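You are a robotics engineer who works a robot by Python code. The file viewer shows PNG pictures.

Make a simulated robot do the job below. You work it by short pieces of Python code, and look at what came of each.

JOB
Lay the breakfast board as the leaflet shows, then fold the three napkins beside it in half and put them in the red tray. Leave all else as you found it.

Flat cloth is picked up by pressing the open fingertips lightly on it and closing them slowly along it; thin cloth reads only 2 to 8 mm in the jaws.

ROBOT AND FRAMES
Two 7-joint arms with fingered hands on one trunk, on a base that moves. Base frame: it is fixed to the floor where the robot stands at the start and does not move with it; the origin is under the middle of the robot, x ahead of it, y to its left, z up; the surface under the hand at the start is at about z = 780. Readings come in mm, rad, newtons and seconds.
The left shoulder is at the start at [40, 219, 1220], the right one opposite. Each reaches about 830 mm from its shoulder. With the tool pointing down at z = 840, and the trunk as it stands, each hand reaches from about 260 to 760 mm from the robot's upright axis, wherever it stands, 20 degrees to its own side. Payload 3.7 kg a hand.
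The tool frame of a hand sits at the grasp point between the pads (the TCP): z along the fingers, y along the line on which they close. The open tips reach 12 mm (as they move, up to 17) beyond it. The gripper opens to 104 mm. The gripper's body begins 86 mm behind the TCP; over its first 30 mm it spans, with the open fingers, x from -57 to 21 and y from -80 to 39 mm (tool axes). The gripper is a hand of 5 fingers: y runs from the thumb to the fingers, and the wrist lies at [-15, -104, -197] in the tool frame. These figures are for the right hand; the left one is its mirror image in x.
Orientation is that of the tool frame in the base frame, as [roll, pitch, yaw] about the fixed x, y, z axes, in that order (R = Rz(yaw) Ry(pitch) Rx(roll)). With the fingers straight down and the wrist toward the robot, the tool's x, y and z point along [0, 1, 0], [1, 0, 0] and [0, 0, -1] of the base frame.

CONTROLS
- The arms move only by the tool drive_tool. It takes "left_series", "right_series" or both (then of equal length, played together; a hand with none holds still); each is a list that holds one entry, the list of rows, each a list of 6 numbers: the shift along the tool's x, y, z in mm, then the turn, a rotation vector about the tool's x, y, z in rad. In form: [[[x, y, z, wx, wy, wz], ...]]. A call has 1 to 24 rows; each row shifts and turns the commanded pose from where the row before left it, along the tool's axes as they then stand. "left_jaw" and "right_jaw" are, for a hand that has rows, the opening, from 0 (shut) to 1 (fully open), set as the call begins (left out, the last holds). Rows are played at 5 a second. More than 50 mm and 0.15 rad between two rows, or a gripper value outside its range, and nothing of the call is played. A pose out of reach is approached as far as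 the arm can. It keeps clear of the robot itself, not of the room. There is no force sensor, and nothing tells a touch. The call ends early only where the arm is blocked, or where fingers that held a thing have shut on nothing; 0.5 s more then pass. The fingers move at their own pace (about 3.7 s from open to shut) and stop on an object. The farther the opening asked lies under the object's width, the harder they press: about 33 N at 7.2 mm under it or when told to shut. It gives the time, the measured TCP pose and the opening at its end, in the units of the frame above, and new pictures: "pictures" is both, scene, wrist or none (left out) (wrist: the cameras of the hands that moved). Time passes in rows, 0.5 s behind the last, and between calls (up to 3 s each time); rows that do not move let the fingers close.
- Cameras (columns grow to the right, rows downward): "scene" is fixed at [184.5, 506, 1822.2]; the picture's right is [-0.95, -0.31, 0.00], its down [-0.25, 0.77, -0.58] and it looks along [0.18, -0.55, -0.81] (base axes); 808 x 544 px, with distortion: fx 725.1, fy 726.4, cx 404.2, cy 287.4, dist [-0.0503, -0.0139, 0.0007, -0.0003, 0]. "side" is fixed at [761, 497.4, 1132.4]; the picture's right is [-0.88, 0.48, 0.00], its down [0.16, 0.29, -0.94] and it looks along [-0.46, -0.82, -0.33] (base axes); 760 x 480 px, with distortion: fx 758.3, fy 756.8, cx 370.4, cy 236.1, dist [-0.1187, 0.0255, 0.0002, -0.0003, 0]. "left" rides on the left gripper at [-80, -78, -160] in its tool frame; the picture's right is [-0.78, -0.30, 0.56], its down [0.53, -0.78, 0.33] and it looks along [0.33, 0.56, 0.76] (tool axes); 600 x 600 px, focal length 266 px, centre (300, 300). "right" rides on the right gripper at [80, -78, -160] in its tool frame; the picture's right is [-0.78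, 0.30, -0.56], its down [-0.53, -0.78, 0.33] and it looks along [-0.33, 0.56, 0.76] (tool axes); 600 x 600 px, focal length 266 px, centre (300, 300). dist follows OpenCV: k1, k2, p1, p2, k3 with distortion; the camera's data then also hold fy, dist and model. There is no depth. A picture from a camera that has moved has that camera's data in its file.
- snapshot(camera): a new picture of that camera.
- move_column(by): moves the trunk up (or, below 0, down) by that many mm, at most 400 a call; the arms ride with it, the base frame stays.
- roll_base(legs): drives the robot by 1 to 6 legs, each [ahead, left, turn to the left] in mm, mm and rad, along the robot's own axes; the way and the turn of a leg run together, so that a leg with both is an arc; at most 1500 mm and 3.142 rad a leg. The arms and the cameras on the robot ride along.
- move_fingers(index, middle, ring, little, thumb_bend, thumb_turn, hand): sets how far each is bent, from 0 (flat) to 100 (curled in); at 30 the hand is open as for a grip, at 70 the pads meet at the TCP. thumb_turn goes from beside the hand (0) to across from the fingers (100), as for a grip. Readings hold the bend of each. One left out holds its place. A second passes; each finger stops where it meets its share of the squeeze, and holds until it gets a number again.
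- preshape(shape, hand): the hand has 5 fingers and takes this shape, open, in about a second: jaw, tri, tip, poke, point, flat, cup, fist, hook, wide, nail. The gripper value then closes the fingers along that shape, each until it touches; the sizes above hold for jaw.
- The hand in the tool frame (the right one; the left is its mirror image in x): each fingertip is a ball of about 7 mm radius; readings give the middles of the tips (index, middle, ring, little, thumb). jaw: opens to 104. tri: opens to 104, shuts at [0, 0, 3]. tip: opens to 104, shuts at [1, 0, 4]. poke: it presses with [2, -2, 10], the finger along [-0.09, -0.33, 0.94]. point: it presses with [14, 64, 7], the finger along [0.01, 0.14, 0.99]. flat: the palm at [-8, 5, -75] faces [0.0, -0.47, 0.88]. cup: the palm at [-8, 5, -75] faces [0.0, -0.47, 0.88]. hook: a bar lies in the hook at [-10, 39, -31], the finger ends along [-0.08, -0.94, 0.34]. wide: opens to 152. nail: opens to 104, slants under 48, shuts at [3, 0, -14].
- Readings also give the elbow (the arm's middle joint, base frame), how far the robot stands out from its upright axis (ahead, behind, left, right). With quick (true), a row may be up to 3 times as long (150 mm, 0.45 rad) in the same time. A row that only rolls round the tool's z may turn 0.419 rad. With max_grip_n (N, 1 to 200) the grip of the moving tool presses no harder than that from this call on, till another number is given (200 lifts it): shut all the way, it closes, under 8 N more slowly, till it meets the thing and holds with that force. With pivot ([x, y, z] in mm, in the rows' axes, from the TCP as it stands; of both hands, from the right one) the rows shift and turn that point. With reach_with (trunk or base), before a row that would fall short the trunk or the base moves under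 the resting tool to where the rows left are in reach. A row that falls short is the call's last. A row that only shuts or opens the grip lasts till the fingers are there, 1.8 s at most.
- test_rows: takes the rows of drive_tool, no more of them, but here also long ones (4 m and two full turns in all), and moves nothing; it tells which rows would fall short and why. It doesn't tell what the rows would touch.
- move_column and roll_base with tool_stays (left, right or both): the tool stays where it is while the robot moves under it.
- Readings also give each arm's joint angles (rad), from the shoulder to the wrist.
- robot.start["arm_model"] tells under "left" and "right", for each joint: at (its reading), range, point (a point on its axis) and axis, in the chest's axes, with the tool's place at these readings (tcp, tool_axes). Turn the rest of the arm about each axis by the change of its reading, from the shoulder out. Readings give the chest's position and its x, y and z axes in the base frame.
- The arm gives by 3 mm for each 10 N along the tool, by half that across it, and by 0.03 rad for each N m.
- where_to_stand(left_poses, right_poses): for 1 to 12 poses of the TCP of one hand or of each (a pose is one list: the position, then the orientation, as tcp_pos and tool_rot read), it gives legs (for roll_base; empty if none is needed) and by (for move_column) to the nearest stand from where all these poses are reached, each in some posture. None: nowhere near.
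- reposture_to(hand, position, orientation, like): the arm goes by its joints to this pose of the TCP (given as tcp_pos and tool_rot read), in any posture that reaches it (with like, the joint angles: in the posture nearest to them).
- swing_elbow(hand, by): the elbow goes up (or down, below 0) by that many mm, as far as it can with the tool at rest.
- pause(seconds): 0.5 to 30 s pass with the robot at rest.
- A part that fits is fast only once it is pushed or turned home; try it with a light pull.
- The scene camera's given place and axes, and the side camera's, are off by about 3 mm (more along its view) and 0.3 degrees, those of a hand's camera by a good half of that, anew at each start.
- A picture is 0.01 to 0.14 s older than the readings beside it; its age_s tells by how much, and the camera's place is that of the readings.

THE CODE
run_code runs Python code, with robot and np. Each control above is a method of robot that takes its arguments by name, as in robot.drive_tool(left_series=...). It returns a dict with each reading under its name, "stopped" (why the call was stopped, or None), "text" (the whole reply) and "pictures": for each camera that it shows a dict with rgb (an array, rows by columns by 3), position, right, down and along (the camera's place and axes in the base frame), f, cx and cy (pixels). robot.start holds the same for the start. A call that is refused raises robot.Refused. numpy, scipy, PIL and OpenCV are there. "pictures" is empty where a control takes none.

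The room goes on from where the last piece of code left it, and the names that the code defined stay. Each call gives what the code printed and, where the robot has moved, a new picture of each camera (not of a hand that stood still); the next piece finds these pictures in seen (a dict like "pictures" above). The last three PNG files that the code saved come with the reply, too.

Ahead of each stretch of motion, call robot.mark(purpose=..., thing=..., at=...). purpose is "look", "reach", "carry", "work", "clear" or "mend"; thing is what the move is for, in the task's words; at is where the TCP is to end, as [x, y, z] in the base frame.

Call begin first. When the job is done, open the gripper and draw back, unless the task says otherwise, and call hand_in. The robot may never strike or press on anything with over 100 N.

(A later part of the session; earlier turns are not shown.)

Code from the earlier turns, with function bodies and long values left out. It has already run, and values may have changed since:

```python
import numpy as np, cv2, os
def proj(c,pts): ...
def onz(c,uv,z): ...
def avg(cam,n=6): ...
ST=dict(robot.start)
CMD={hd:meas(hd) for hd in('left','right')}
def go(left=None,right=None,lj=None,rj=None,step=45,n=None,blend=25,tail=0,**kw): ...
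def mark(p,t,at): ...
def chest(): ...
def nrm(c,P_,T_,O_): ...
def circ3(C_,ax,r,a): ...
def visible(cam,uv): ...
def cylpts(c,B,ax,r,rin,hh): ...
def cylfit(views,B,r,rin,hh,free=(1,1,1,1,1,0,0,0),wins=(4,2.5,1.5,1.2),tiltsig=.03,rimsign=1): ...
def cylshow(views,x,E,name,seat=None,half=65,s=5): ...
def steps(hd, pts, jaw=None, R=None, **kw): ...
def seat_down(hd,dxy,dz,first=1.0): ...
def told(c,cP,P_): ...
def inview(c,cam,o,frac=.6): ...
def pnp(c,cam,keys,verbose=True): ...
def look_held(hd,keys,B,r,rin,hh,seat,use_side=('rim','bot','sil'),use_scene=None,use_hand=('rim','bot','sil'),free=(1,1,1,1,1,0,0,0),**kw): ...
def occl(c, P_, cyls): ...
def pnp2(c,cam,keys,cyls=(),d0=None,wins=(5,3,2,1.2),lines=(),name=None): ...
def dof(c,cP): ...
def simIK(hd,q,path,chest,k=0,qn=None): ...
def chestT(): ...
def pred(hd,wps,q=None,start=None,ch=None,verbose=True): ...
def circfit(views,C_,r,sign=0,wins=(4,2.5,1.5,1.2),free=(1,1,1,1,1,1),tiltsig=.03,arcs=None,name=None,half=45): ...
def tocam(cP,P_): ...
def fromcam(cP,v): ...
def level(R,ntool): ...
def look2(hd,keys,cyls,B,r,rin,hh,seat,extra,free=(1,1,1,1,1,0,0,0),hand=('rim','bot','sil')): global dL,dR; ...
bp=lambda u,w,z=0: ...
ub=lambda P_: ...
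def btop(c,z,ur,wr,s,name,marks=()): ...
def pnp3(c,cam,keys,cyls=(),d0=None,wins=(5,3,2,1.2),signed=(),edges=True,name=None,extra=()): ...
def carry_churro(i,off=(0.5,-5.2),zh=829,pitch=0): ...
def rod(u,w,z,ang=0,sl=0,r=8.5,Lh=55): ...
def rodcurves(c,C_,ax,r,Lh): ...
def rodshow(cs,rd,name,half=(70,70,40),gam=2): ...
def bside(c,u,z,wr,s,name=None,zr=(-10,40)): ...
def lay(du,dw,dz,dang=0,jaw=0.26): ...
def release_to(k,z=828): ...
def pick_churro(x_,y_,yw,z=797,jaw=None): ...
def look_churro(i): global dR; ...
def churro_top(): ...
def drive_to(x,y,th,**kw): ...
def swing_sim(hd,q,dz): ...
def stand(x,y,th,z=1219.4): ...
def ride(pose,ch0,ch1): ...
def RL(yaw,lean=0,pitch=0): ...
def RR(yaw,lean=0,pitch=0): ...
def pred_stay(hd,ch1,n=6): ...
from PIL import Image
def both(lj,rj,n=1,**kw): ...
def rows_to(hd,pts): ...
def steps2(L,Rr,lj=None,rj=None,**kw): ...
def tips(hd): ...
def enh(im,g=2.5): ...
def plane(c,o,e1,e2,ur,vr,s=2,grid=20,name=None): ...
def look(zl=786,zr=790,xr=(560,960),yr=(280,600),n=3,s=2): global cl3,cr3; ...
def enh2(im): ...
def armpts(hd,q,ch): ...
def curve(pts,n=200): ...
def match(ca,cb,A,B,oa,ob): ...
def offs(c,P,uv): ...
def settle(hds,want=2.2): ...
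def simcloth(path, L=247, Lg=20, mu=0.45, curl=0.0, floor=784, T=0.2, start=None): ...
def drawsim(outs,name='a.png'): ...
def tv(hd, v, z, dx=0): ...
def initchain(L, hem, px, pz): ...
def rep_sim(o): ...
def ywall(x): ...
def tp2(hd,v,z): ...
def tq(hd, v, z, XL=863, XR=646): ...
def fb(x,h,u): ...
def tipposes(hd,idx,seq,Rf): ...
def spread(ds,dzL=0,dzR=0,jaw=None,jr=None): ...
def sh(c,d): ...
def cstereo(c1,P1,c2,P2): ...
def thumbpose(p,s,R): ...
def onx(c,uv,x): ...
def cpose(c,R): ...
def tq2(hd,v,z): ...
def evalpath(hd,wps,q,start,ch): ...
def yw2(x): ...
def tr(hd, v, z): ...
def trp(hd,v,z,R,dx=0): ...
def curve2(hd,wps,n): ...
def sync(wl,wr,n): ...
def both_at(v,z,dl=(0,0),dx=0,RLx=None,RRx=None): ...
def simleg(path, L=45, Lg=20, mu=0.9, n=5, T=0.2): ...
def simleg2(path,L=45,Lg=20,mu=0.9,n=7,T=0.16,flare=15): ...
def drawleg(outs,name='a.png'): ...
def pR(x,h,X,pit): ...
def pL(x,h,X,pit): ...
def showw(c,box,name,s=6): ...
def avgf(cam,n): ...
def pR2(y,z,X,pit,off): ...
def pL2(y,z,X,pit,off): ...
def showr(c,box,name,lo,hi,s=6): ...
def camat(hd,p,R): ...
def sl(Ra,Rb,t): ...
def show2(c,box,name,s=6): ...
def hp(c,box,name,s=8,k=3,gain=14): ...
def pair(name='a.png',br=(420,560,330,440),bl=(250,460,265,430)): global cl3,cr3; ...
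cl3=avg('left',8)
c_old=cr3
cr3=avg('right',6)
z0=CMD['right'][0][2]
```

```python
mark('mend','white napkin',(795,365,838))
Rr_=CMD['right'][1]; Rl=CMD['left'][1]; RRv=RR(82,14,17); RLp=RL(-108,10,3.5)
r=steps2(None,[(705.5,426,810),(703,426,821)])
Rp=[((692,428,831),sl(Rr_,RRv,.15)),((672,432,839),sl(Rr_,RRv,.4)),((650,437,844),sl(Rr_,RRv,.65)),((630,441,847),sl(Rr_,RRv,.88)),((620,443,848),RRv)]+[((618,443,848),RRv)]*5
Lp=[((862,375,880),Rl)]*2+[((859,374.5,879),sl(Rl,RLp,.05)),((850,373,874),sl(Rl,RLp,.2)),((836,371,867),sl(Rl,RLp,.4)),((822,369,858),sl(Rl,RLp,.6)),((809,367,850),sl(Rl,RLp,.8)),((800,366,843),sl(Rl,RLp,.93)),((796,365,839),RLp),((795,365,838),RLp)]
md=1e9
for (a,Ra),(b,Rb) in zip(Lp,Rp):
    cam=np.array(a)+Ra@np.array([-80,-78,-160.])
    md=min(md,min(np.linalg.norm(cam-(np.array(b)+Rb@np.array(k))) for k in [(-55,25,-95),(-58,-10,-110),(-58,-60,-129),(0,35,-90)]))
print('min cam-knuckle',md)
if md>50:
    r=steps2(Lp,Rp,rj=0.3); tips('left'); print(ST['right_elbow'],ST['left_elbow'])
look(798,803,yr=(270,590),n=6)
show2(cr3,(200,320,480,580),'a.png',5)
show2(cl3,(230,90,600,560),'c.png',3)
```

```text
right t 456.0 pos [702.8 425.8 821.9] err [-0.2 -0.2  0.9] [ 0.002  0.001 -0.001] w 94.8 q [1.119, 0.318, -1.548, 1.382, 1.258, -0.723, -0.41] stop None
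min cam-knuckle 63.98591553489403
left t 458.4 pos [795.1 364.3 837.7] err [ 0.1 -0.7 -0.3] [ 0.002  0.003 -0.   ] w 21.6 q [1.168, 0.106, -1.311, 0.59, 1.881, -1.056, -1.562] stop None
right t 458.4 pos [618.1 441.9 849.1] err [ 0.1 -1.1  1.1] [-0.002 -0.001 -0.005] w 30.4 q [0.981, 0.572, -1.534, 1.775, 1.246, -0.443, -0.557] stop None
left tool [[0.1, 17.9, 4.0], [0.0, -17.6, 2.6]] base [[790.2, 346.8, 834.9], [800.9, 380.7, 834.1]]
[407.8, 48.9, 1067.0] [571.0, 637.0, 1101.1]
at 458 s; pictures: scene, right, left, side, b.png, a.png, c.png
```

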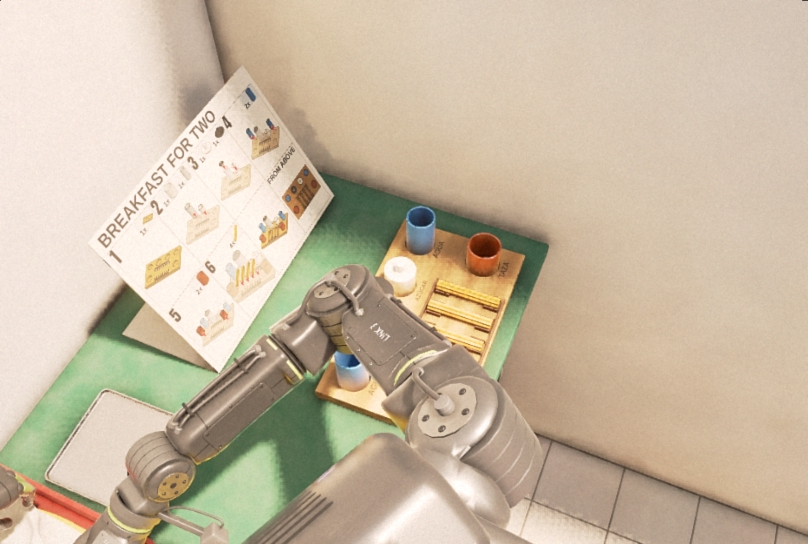

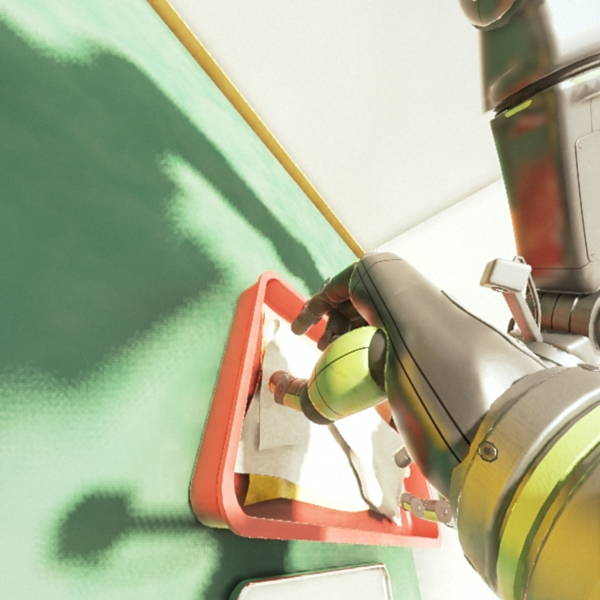

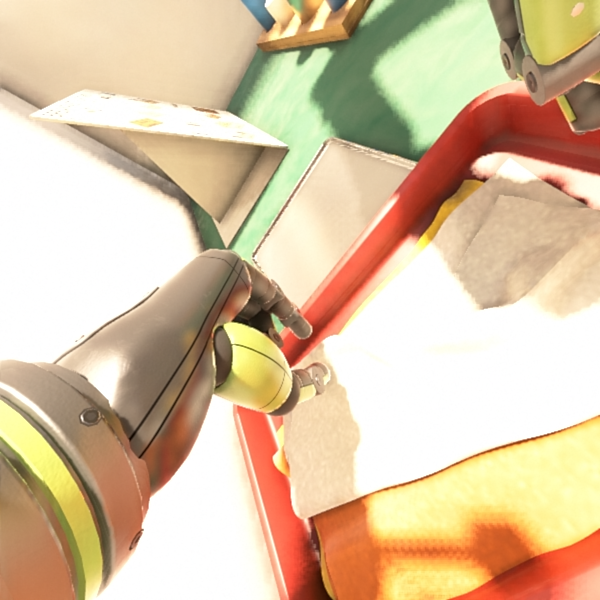

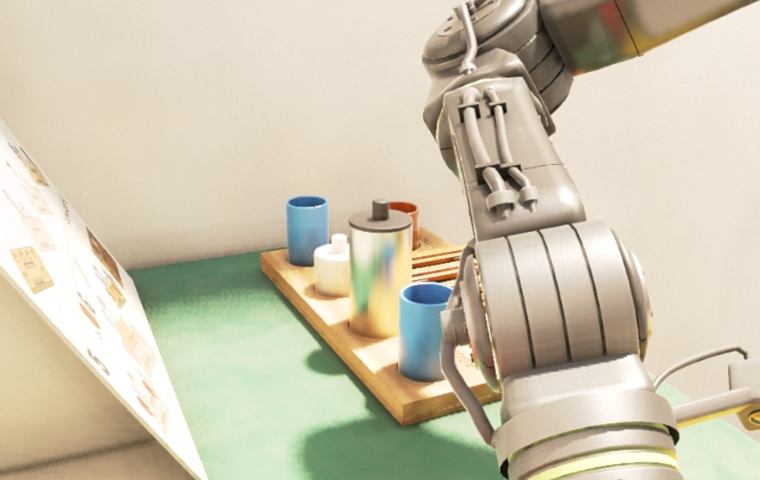

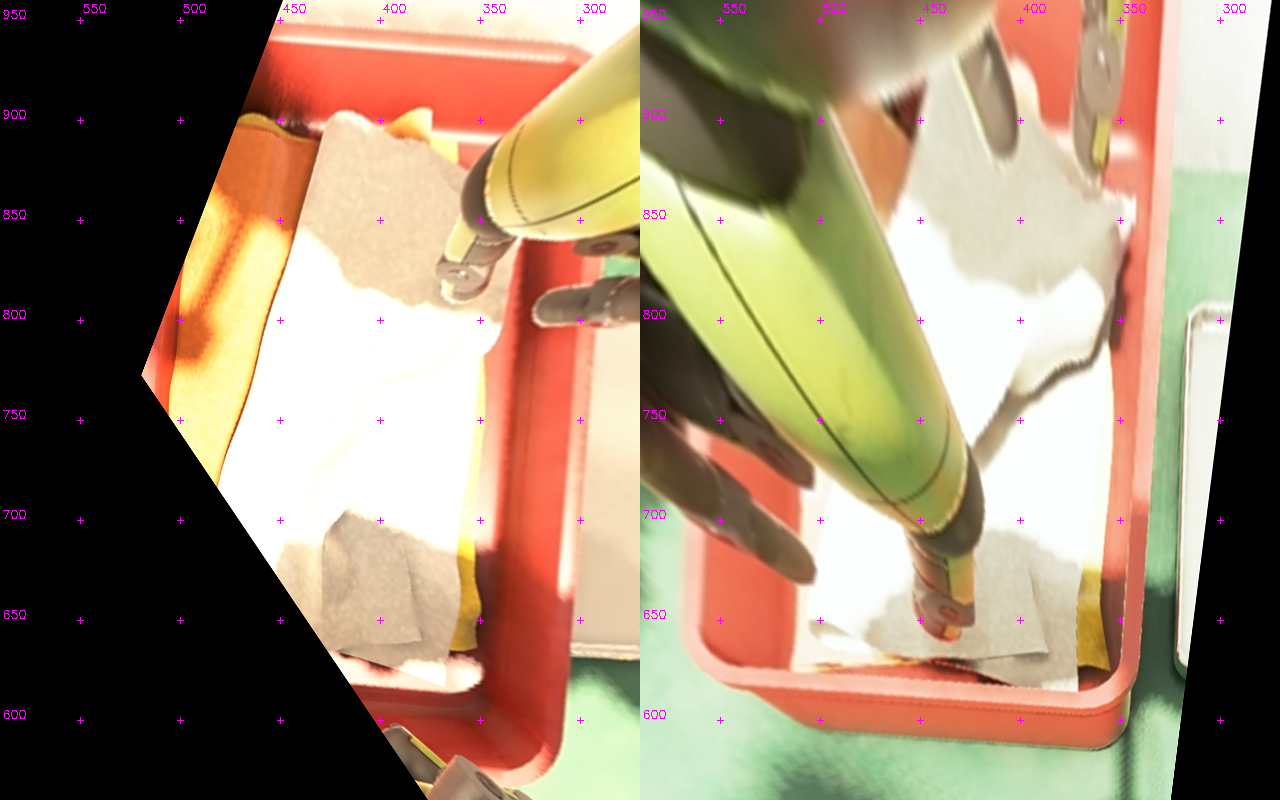

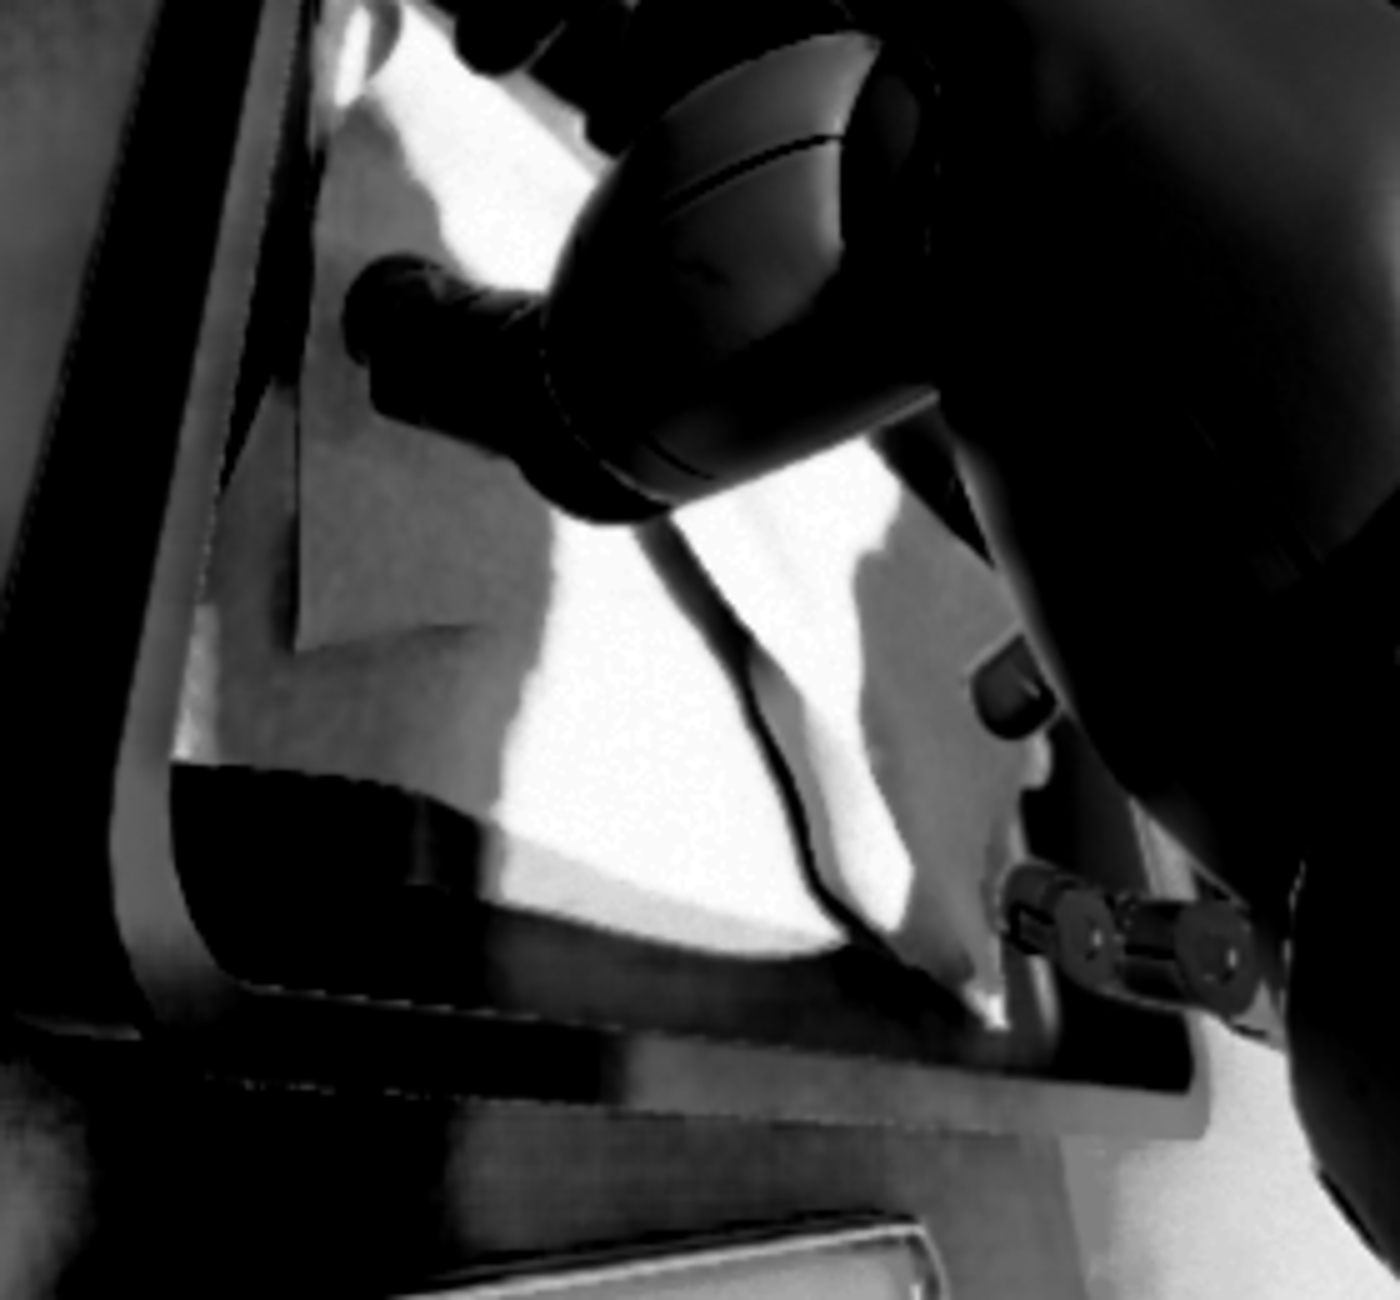

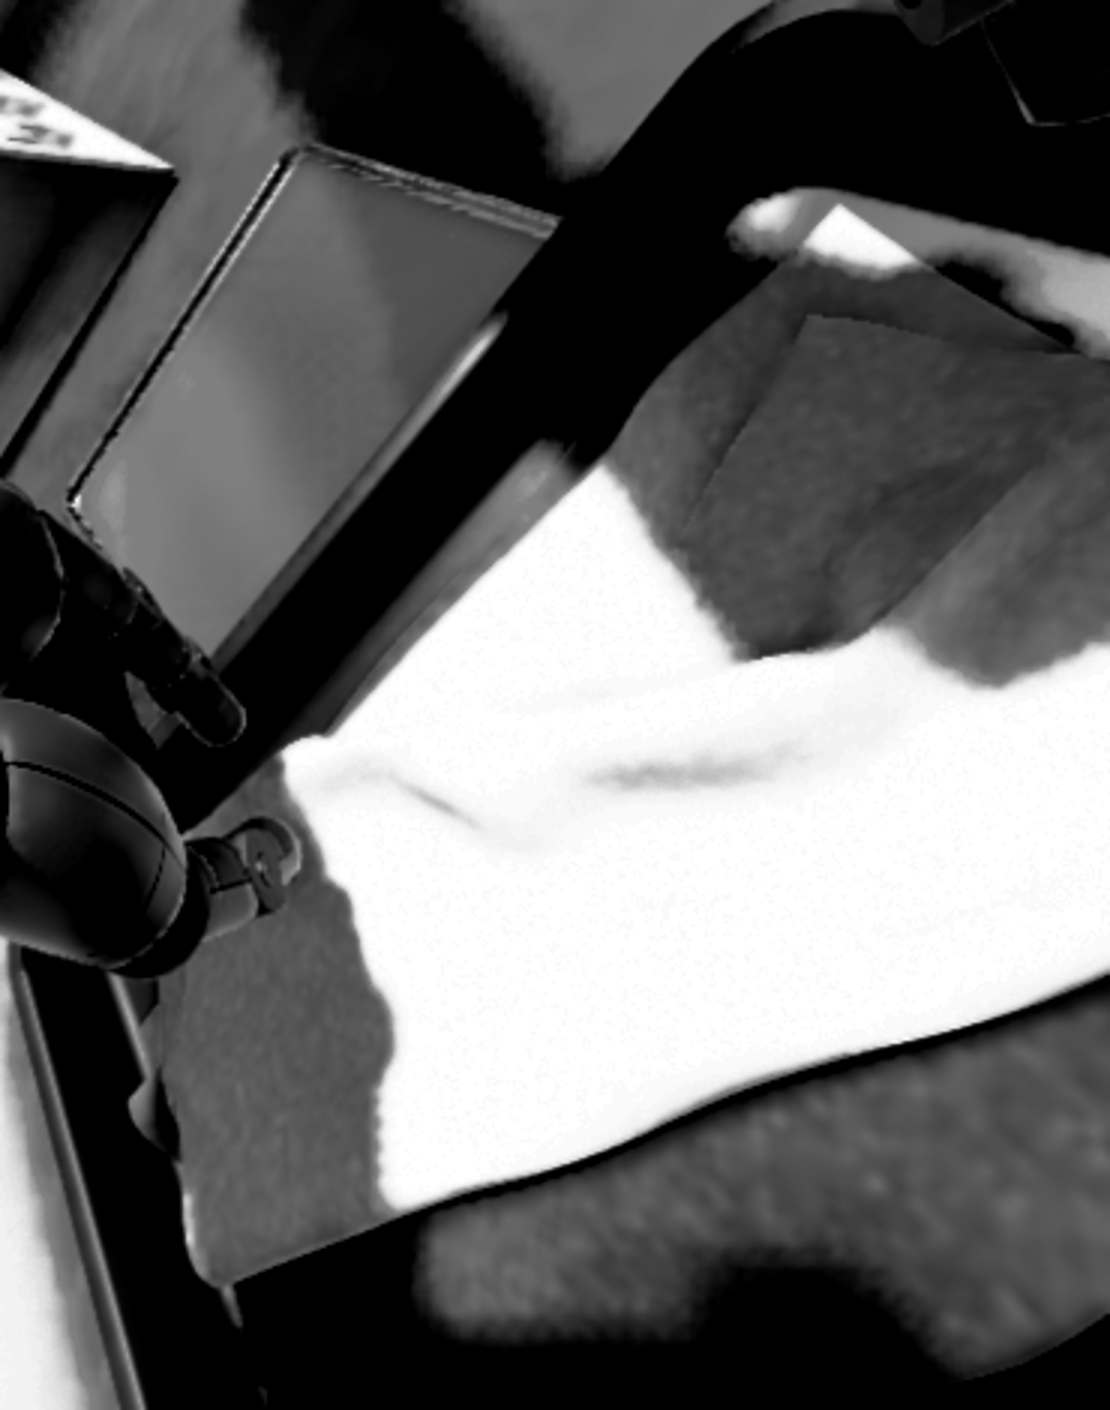

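```python
print(cr3['position'],cl3['position'])
for nm,uv in dict(f0=(690,600),f1=(748,690),f2=(790,790),f3=(815,880),f4=(870,945),f5=(985,1020),c0=(680,520),c1=(755,640),c2=(800,700),c3=(825,820),c4=(850,900),tip=(1000,1020),nc=(297,652)).items():
    u=(200+uv[0]/5,320+uv[1]/5)
    print(nm,[np.round(onz(cr3,u,z)[0]-[5,14,5.5],0).tolist() for z in (800,806,812,818)])
print()
for nm,uv in dict(e1=(285,748),e2=(330,737),b0=(310,795),b1=(385,773),b2=(480,825),b3=(530,845),b4=(600,780),b5=(780,762),nc=(808,317),bc=(840,207),bh=(605,467),fe=(220,1283),f1=(400,1213),f2=(580,1160),f3=(740,1088),f4=(970,1025)).items():
    u=(230+uv[0]/3,90+uv[1]/3)
    print(nm,[np.round(onz(cl3,u,z)[0],0).tolist() for z in (794,800,806,812)])
Image.fromarray(cr3['rgb'][410:540,310:440]).resize((1170,1170),Image.BICUBIC).save('a.png')
```

```text
[487.  346.2 956.1] [720.8 478.2 977. ]
f0 [[743.0, 397.0, 794.0], [733.0, 394.0, 800.0], [723.0, 392.0, 806.0], [713.0, 389.0, 812.0]]
f1 [[763.0, 383.0, 794.0], [752.0, 381.0, 800.0], [741.0, 379.0, 806.0], [730.0, 377.0, 812.0]]
f2 [[775.0, 367.0, 794.0], [764.0, 365.0, 800.0], [753.0, 364.0, 806.0], [741.0, 363.0, 812.0]]
f3 [[781.0, 352.0, 794.0], [769.0, 351.0, 800.0], [758.0, 350.0, 806.0], [746.0, 350.0, 812.0]]
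f4 [[801.0, 342.0, 794.0], [788.0, 342.0, 800.0], [776.0, 341.0, 806.0], [764.0, 341.0, 812.0]]
f5 [[852.0, 330.0, 794.0], [838.0, 330.0, 800.0], [823.0, 330.0, 806.0], [809.0, 330.0, 812.0]]
c0 [[742.0, 412.0, 794.0], [732.0, 409.0, 800.0], [722.0, 406.0, 806.0], [712.0, 403.0, 812.0]]
c1 [[768.0, 393.0, 794.0], [757.0, 391.0, 800.0], [746.0, 388.0, 806.0], [735.0, 386.0, 812.0]]
c2 [[785.0, 384.0, 794.0], [773.0, 382.0, 800.0], [762.0, 380.0, 806.0], [750.0, 378.0, 812.0]]
c3 [[789.0, 362.0, 794.0], [777.0, 361.0, 800.0], [765.0, 360.0, 806.0], [753.0, 359.0, 812.0]]
c4 [[795.0, 349.0, 794.0], [783.0, 348.0, 800.0], [771.0, 348.0, 806.0], [759.0, 347.0, 812.0]]
tip [[860.0, 329.0, 794.0], [846.0, 330.0, 800.0], [831.0, 330.0, 806.0], [817.0, 330.0, 812.0]]
nc [[633.0, 373.0, 794.0], [627.0, 371.0, 800.0], [621.0, 369.0, 806.0], [615.0, 368.0, 812.0]]

e1 [[796.0, 338.0, 794.0], [794.0, 343.0, 800.0], [791.0, 347.0, 806.0], [789.0, 352.0, 812.0]]
e2 [[783.0, 348.0, 794.0], [781.0, 353.0, 800.0], [779.0, 357.0, 806.0], [777.0, 361.0, 812.0]]
b0 [[799.0, 355.0, 794.0], [797.0, 359.0, 800.0], [794.0, 363.0, 806.0], [791.0, 367.0, 812.0]]
b1 [[778.0, 369.0, 794.0], [776.0, 373.0, 800.0], [774.0, 376.0, 806.0], [772.0, 380.0, 812.0]]
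b2 [[769.0, 398.0, 794.0], [768.0, 400.0, 800.0], [766.0, 403.0, 806.0], [764.0, 406.0, 812.0]]
b3 [[764.0, 409.0, 794.0], [763.0, 411.0, 800.0], [761.0, 414.0, 806.0], [760.0, 416.0, 812.0]]
b4 [[743.0, 411.0, 794.0], [742.0, 413.0, 800.0], [741.0, 415.0, 806.0], [741.0, 417.0, 812.0]]
b5 [[718.0, 433.0, 794.0], [718.0, 434.0, 800.0], [718.0, 436.0, 806.0], [718.0, 437.0, 812.0]]
nc [[639.0, 378.0, 794.0], [642.0, 381.0, 800.0], [644.0, 384.0, 806.0], [647.0, 388.0, 812.0]]
bc [[615.0, 367.0, 794.0], [619.0, 371.0, 800.0], [622.0, 374.0, 806.0], [626.0, 378.0, 812.0]]
bh [[685.0, 362.0, 794.0], [686.0, 366.0, 800.0], [687.0, 370.0, 806.0], [688.0, 374.0, 812.0]]
fe [[902.0, 426.0, 794.0], [896.0, 427.0, 800.0], [890.0, 429.0, 806.0], [884.0, 431.0, 812.0]]
f1 [[844.0, 442.0, 794.0], [840.0, 443.0, 800.0], [836.0, 444.0, 806.0], [832.0, 445.0, 812.0]]
f2 [[802.0, 456.0, 794.0], [799.0, 457.0, 800.0], [796.0, 458.0, 806.0], [794.0, 458.0, 812.0]]
f3 [[768.0, 464.0, 794.0], [767.0, 465.0, 800.0], [765.0, 465.0, 806.0], [764.0, 465.0, 812.0]]
f4 [[734.0, 477.0, 794.0], [734.0, 477.0, 800.0], [734.0, 477.0, 806.0], [733.0, 477.0, 812.0]]
at 458 s; pictures: a.png
```

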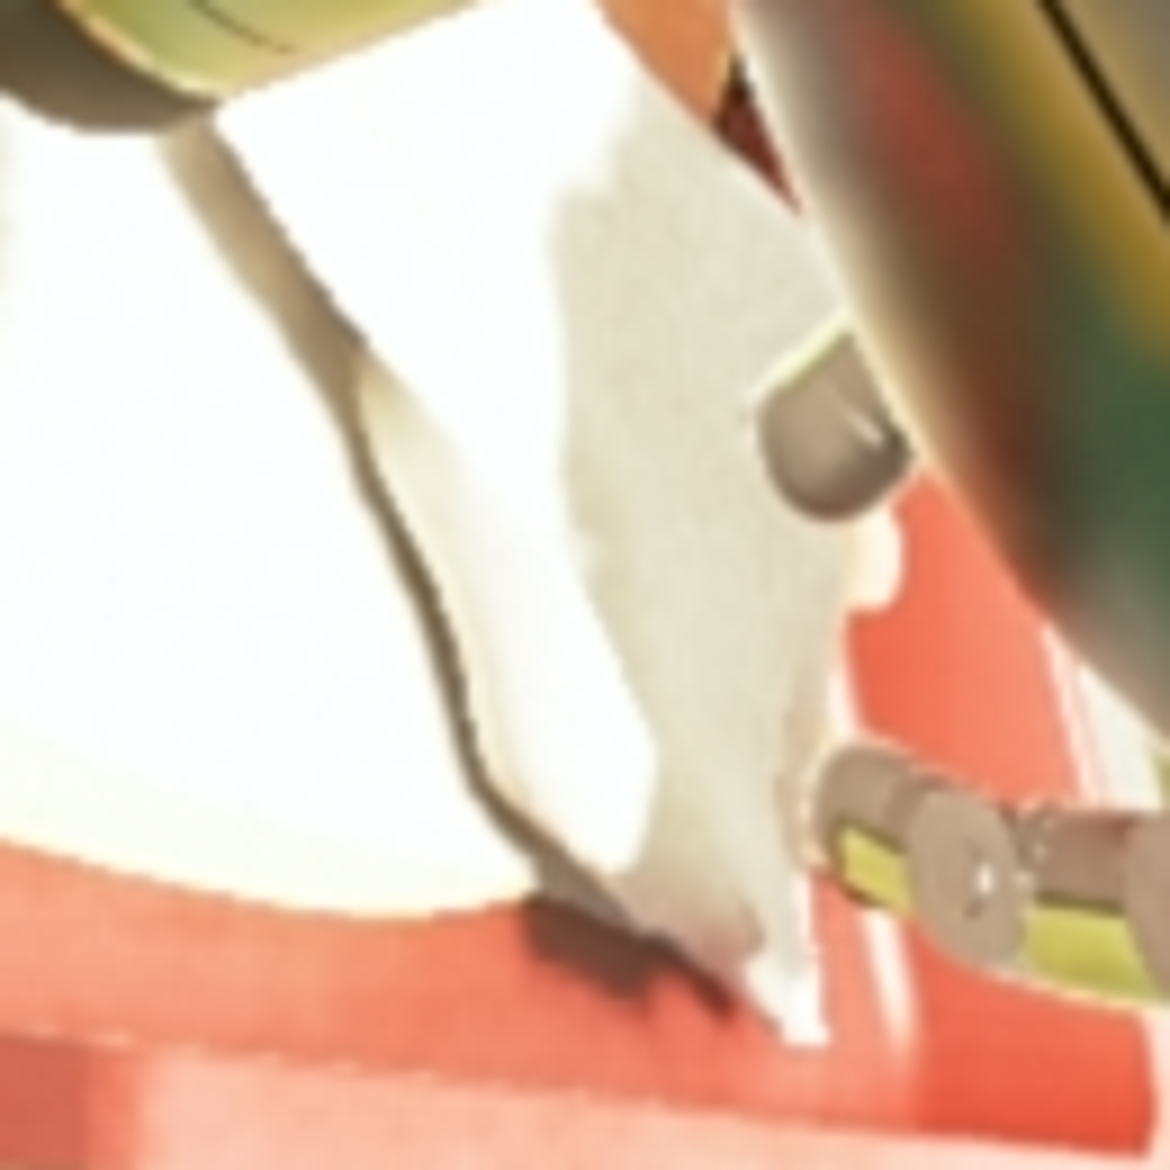

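```python
for k,v in list(globals().items()):
    try:
        if isinstance(v,tuple) and len(v)==2 and isinstance(v[0],np.ndarray) and v[0].shape==(3,) and abs(v[0][2]-1219)<60: print(k,v[0].round(),round(float(np.arctan2(v[1][1,0],v[1][0,0])),3))
        if isinstance(v,dict) and 'robot x, y, heading' in v: print(k,v['robot x, y, heading'])
    except Exception as e: pass
cams=[(k,v['position'].round().tolist()) for k,v in globals().items() if isinstance(v,dict) and 'rgb' in v and 'position' in v]
print(cams)
cs_=robot.snapshot(camera='scene')['pictures']['scene']
print([np.round(onz(cs_,uv,781)[0]).tolist() for uv in [(548,243),(500,372)]],[np.round(onz(cs_,uv,0)[0]).tolist() for uv in [(545,437),(806,530),(806,543)]])
```

```text
r [201.9, 465.1, -0.167]
ST [201.9, 465.1, -0.167]
ch2 [ 213.  461. 1219.] -0.17
ch0 [ 216.  484. 1220.] -0.221
chT [ 220.  430. 1219.] 0.22
chP [  85.  400. 1219.] 0.22
ch1 [ -10.  416. 1219.] 0.005
[('sc', [184.0, 506.0, 1822.0]), ('sd', [761.0, 497.0, 1132.0]), ('cl', [229.0, 529.0, 974.0]), ('cr', [388.0, 357.0, 939.0]), ('s', [762.0, 497.0, 1133.0]), ('n', [185.0, 506.0, 1820.0]), ('c', [555.0, 331.0, 990.0]), ('sc2', [185.0, 506.0, 1820.0]), ('sd2', [762.0, 497.0, 1133.0]), ('cl2', [234.0, 544.0, 935.0]), ('cr2', [445.0, 357.0, 949.0]), ('cL', [317.0, -95.0, 1059.0]), ('cS', [762.0, 497.0, 1133.0]), ('cr_', [388.0, 357.0, 939.0]), ('cP', [224.0, -85.0, 954.0]), ('rr', [122.0, -197.0, 1044.0]), ('rP', [118.0, -198.0, 1043.0]), ('cP4', [398.0, 163.0, 1000.0]), ('RC', [468.0, 98.0, 1033.0]), ('c1', [215.0, 233.0, 1096.0]), ('cl_', [229.0, 529.0, 974.0]), ('cR_', [201.0, 125.0, 1045.0]), ('cl3', [721.0, 478.0, 977.0]), ('cr3', [487.0, 346.0, 956.0]), ('cs', [184.0, 506.0, 1822.0]), ('cl4', [742.0, 476.0, 925.0]), ('cr4', [560.0, 353.0, 946.0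]), ('cl_prev', [742.0, 476.0, 925.0]), ('cl5', [751.0, 484.0, 987.0]), ('cr5', [553.0, 362.0, 977.0]), ('crs', [548.0, 345.0, 970.0]), ('cl6', [733.0, 513.0, 929.0]), ('cr6', [517.0, 354.0, 983.0]), ('cl7', [733.0, 539.0, 1024.0]), ('cr7', [585.0, 335.0, 976.0]), ('cls', [733.0, 551.0, 1032.0]), ('cr8', [561.0, 394.0, 970.0]), ('cl8', [733.0, 539.0, 1024.0]), ('cl9', [737.0, 530.0, 896.0]), ('cr9', [531.0, 442.0, 965.0]), ('sc9', [184.0, 506.0, 1822.0]), ('sd9', [761.0, 497.0, 1132.0]), ('crT', [517.0, 223.0, 1200.0]), ('clT', [728.0, 353.0, 1175.0]), ('crf', [528.0, 403.0, 967.0]), ('scf', [184.0, 506.0, 1822.0]), ('c_old', [583.0, 387.0, 950.0])]
[[193.0, -382.0, 781.0], [214.0, -91.0, 781.0]] [[73.0, -382.0, 0.0], [-619.0, -332.0, -0.0], [-620.0, -298.0, -0.0]]
at 458 s; pictures: none, as the robot has not moved
```

```python
RLq=RL(-112,10,3.5); RRw=RR(85,16,5)
qL,sL=pred('left',[((738,402,808),RLq),((738,400,950),RL(-105,15,0)),((735,380,1095),RL(-97,20,-10))])
qR,sR=pred('right',[((525,430,890),RRw)])
ch0=chestT(); ch1=stand(-5,462,-0.167)
sL1=ride(sL,ch0,ch1); sR1=ride(sR,ch0,ch1); print(sL1[0],sR1[0])
RLt=RL(-94.5,13,3.5); RRt=RR(85.5,13,1.6)
q,s=pred('left',[((480,290,1060),RL(-94.5,15,-5)),((475,560,795),RLt),((520,500,900),RLt),((545,320,786),RLt),((560,320,1050),RLt),((560,540,795),RLt),((545,405,786),RLt),((545,380,950),RLt)],q=qL,start=sL1,ch=ch1)
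q,s=pred('right',[((375,335,792),RRt),((350,335,1055),RRt),((350,555,800),RRt),((375,420,792),RRt),((375,395,955),RRt)],q=qR,start=sR1,ch=ch1)
```

```text
[738. 402. 808.] q [ 1.06  0.34 -1.36  1.01  1.83 -0.97 -1.47] elb [ 560.  715. 1073.] ey 633.0 715.0 ez 1073.0 margin j2 0.49 res 0.0
[738. 400. 950.] q [ 1.3   0.51 -1.4   1.45  1.65 -0.95 -0.93] elb [ 578.  761. 1148.] ey 715.0 761.0 ez 1073.0 margin j2 0.75 res 0.0
[ 735.  380. 1095.] q [ 1.65  0.4  -1.42  1.52  1.55 -1.2  -0.53] elb [ 593.  727. 1245.] ey 727.0 761.0 ez 1148.0 margin j2 0.81 res 0.0
[525. 430. 890.] q [ 0.97  0.65 -1.49  2.2   0.84 -0.85 -0.15] elb [ 395.   31. 1072.] ey 31.0 49.0 ez 1067.0 margin j4 0.31 res 0.0
[ 523.81486128  380.93281945 1096.00998934] [314.37067361 430.40951278 890.31558233]
[ 480.  290. 1060.] q [ 1.58  0.2  -1.45  1.46  1.48 -1.09 -0.31] elb [ 387.  664. 1226.] ey 664.0 728.0 ez 1226.0 margin j2 0.60 res 0.0
[475. 560. 795.] q [ 0.97  0.92 -1.51  1.61  1.75 -0.57 -1.19] elb [ 279.  881. 1103.] ey 664.0 881.0 ez 1103.0 margin j2 0.60 res 0.0
[520. 500. 900.] q [ 1.21  0.8  -1.48  1.61  1.71 -0.76 -0.93] elb [ 323.  847. 1139.] ey 847.0 881.0 ez 1103.0 margin j4 0.88 res 0.0
[545. 320. 786.] q [ 1.07  0.15 -1.5   0.89  1.68 -0.63 -1.07] elb [ 349.  653. 1071.] ey 653.0 847.0 ez 1071.0 margin j2 0.55 res 0.0
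[ 560.  320. 1050.] q [ 1.53  0.28 -1.44  1.2   1.73 -0.97 -0.69] elb [ 387.  687. 1210.] ey 653.0 689.0 ez 1071.0 margin j2 0.55 res 0.0
[560. 540. 795.] q [ 1.    0.69 -1.38  1.2   1.89 -0.75 -1.41] elb [ 316.  820. 1084.] ey 687.0 820.0 ez 1084.0 margin j2 0.68 res 0.0
[545. 405. 786.] q [ 1.06  0.4  -1.51  1.12  1.71 -0.63 -1.11] elb [ 345.  733. 1074.] ey 733.0 820.0 ez 1074.0 margin j2 0.80 res 0.0
[545. 380. 950.] q [ 1.36  0.47 -1.51  1.39  1.66 -0.81 -0.74] elb [ 372.  748. 1161.] ey 733.0 749.0 ez 1074.0 margin j2 0.80 res 0.0
[375. 335. 792.] q [ 1.    0.74 -1.63  1.79  1.32 -0.58 -0.77] elb [ 169.    9. 1086.] ey 9.0 31.0 ez 1072.0 margin j4 0.31 res 0.0
[ 350.  335. 1055.] q [ 1.48  0.89 -1.36  2.19  1.66 -1.01 -0.45] elb [ 170.  -25. 1204.] ey -26.0 9.0 ez 1086.0 margin j4 0.33 res 0.0
[350. 555. 800.] q [ 0.98  0.16 -1.69  1.66  0.78 -0.75 -0.06] elb [ 250.  166. 1043.] ey -25.0 166.0 ez 1043.0 margin j4 0.32 res 0.0
[375. 420. 792.] q [ 1.09  0.51 -1.77  1.76  1.06 -0.55 -0.36] elb [ 222.   62. 1085.] ey 62.0 166.0 ez 1043.0 margin j2 0.56 res 0.0
[375. 395. 955.] q [ 1.4   0.67 -1.63  2.05  1.36 -0.78 -0.33] elb [ 221.   20. 1176.] ey 20.0 62.0 ez 1085.0 margin j4 0.46 res 0.0
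at 458 s; pictures: none, as the robot has not moved
```

```python
mark('mend','white napkin',(738,402,808))
Rl=CMD['left'][1]; Rr_=CMD['right'][1]; RRw=RR(85,16,12)
Lp=[((793,366.5,838),sl(Rl,RLq,.03)),((784,372,838),sl(Rl,RLq,.2)),((770,381,837),sl(Rl,RLq,.45)),((755,391,834),sl(Rl,RLq,.7)),((743,398.5,829),sl(Rl,RLq,.92)),((738.5,401.7,821),RLq),((738,402,813),RLq),((738,402,808),RLq)]
Rp=[((612,442.5,851),sl(Rr_,RRw,.06)),((596,441,858),sl(Rr_,RRw,.25)),((576,439,866),sl(Rr_,RRw,.5)),((556,437,873),sl(Rr_,RRw,.72)),((541,435.5,878),sl(Rr_,RRw,.9)),((535,435,880),RRw),((535,435,880),RRw),((535,435,880),RRw)]
r=steps2(Lp,Rp,lj=0.25); tips('left')
cl3=avg('left',5); cr3=avg('right',5)
uv=proj(cr3,np.array([[743,416,810]]))[0].astype(int); print(uv)
A=Image.fromarray(cr3['rgb'][uv[1]-60:uv[1]+60,uv[0]-55:uv[0]+55]).resize((770,840),Image.BICUBIC)
B=Image.fromarray(cl3['rgb'][250:460,265:430]).resize((660,840),Image.BICUBIC)
Image.fromarray(np.hstack([np.array(A),np.array(B)])).save('a.png')
```

```text
left t 460.3 pos [737.1 402.3 808.3] err [-0.9  0.3  0.3] [0.    0.005 0.001] w 25.4 q [1.072, 0.353, -1.388, 1.025, 1.857, -0.955, -1.463] stop None
right t 460.3 pos [534.9 434.2 880.8] err [-0.1 -0.8  0.8] [-0.001 -0.005  0.002] w 30.9 q [0.908, 0.691, -1.477, 2.145, 0.878, -0.67, -0.25] stop None
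left tool [[0.4, 19.5, 3.2], [0.6, -21.2, 2.8]] base [[730.6, 383.7, 806.4], [745.9, 421.4, 804.3]]
[349 445]
at 460 s; pictures: scene, right, left, side, a.png
```

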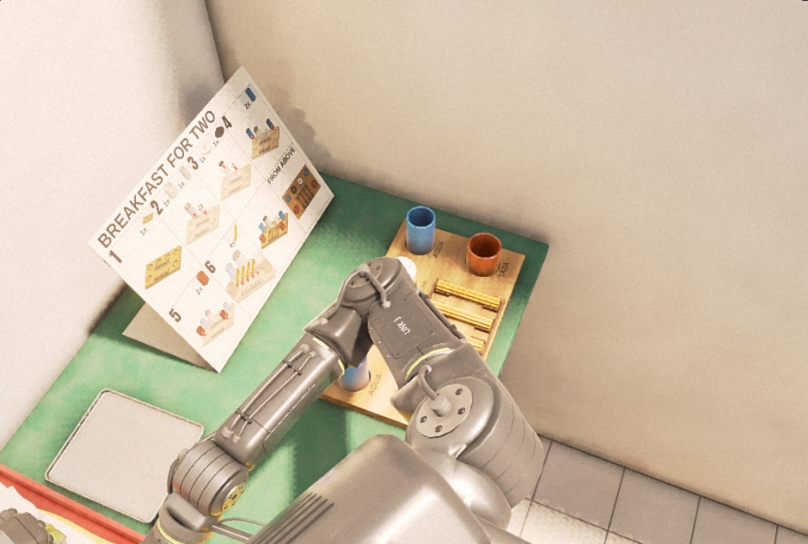

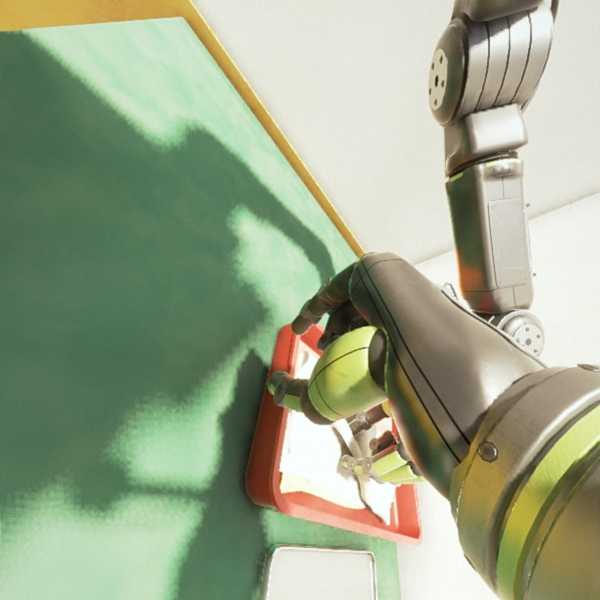

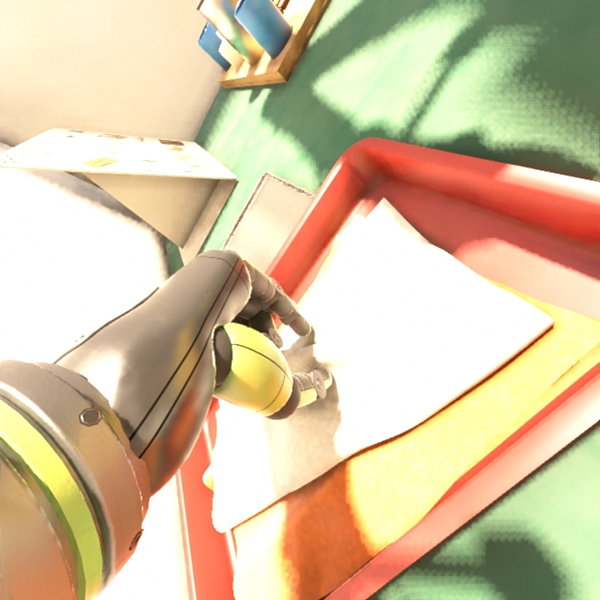

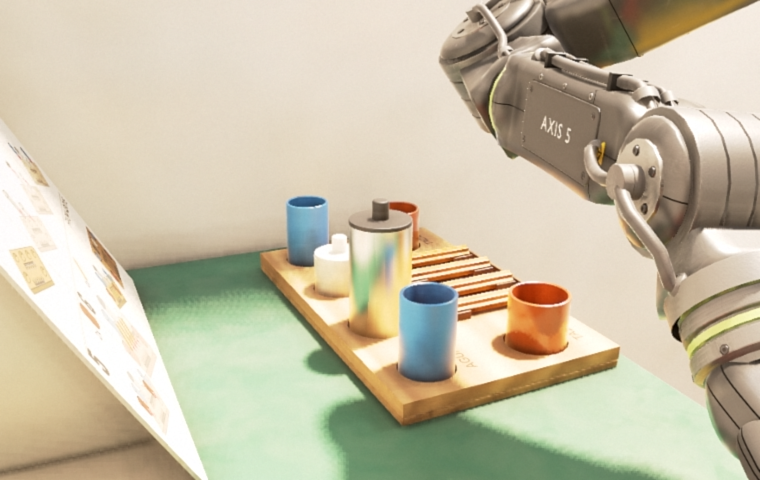

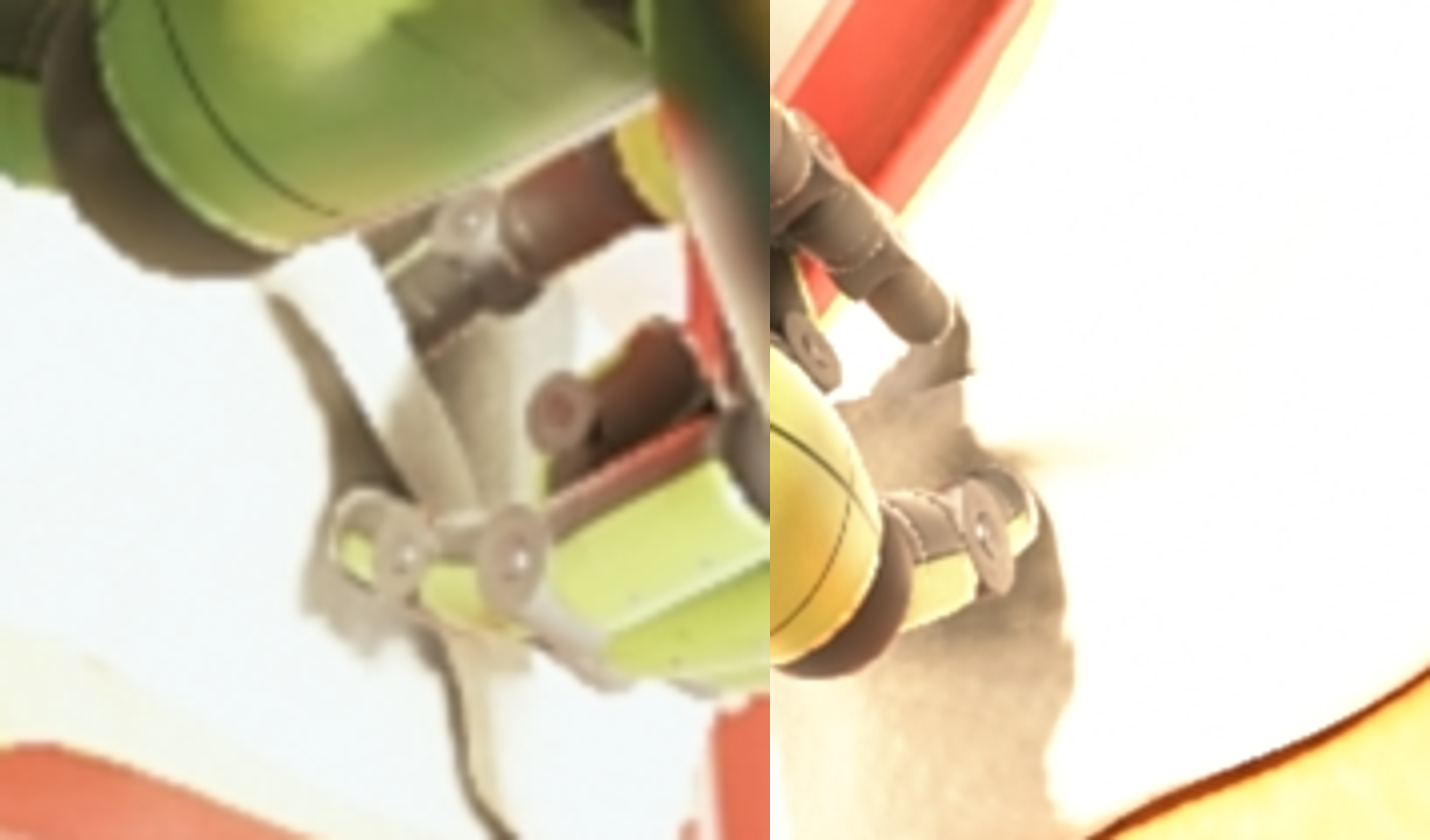

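```python
r=steps2([(738,403,805.8)]+[(738,403,805.5)]*5,None,lj=0.0,max_grip_n=5); tips('left')
mark('mend','white napkin',(738,403,840))
r=steps2([(738,403,811),(738,403,821),(738,403,832),(738,403,840)],None); tips('left')
cl3=avg('left',3); cr3=avg('right',3)
A=Image.fromarray(cr3['rgb'][370:560,240:430]).resize((760,760),Image.BICUBIC)
B=Image.fromarray(cl3['rgb'][150:600,150:600]).resize((760,760),Image.BICUBIC)
Image.fromarray(np.hstack([np.array(A),np.array(B)])).save('a.png')
```

```text
left t 462.0 pos [736.5 403.  805.5] err [-1.5  0.   0. ] [0.002 0.005 0.001] w 0.0 q [1.066, 0.351, -1.388, 1.019, 1.857, -0.953, -1.468] stop None
left tool [[-0.7, 8.0, 4.4], [0.2, -6.9, 4.7]] base [[733.5, 395.3, 801.5], [739.9, 408.8, 800.5]]
left t 463.3 pos [737.  403.2 840.2] err [-1.   0.2  0.2] [0.002 0.005 0.001] w 0.0 q [1.129, 0.394, -1.41, 1.112, 1.866, -0.965, -1.388] stop None
left tool [[-1.7, 6.7, 4.6], [0.1, -6.7, 3.9]] base [[733.6, 397.1, 835.8], [740.1, 408.9, 836.0]]
at 463 s; pictures: scene, left, side, a.png
```

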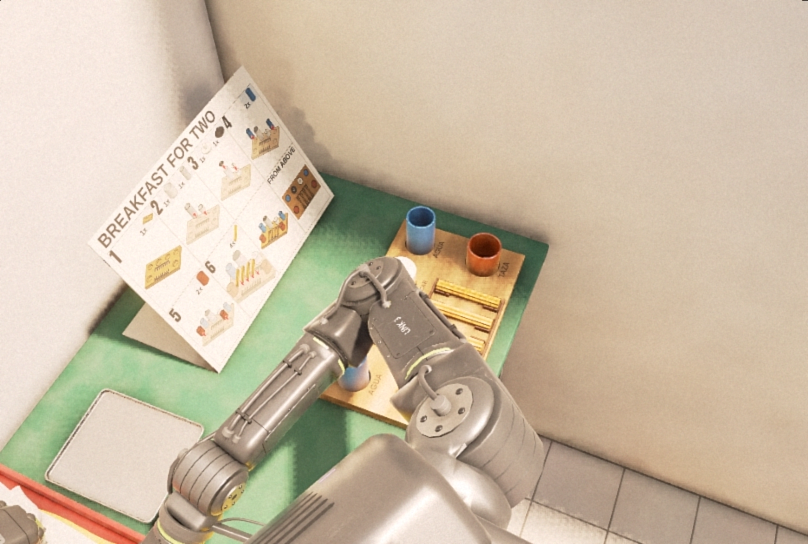

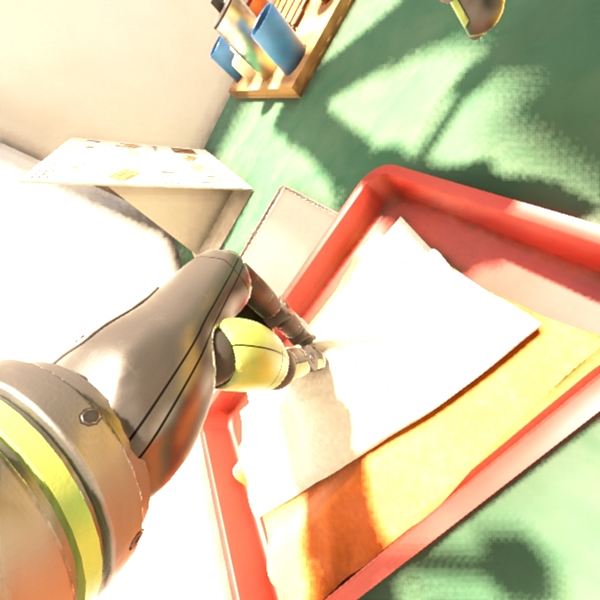

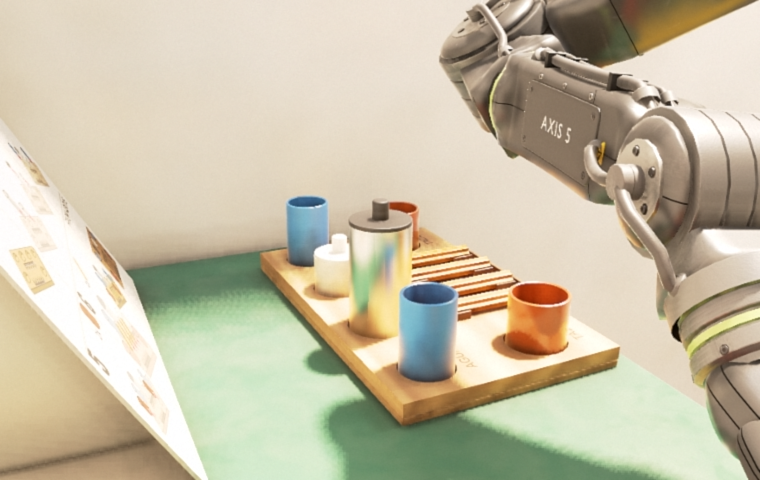

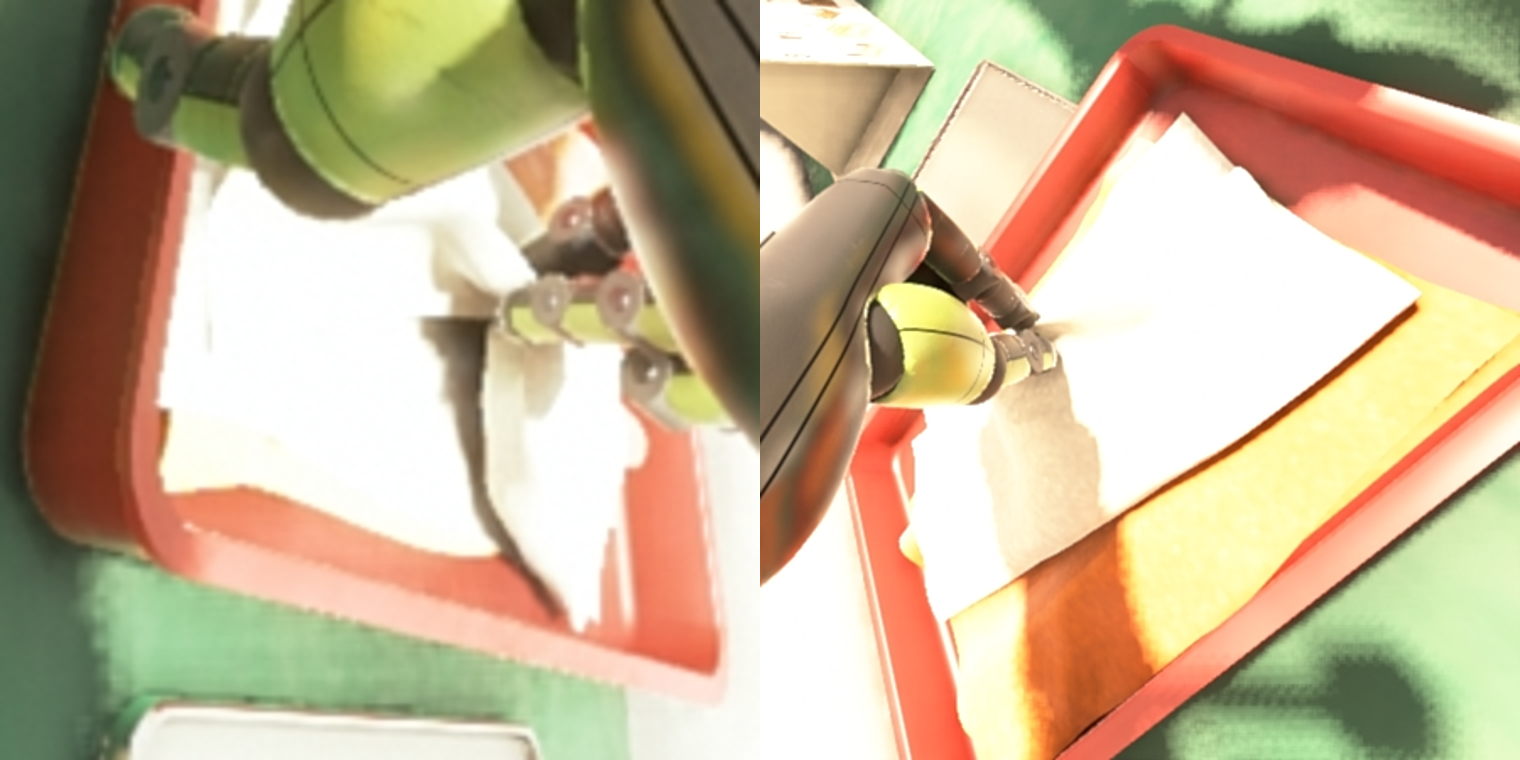

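```python
mark('mend','white napkin',(730,410,1105))
r=go(left=[((740,432,900),RL(-108,12,2)),((742,432,1000),RL(-101,16,-4)),((730,410,1105),RL(-96,20,-10))],n=14)
print(ST['left_elbow'])
```

```text
left t 466.6 pos [ 728.9  409.7 1105.5] err [-1.1 -0.3  0.5] [-0.003  0.002 -0.005] w 0.0 q [1.7, 0.501, -1.452, 1.609, 1.609, -1.183, -0.522] stop None
[582.8, 758.1, 1259.1]
at 467 s; pictures: scene, left, side
```

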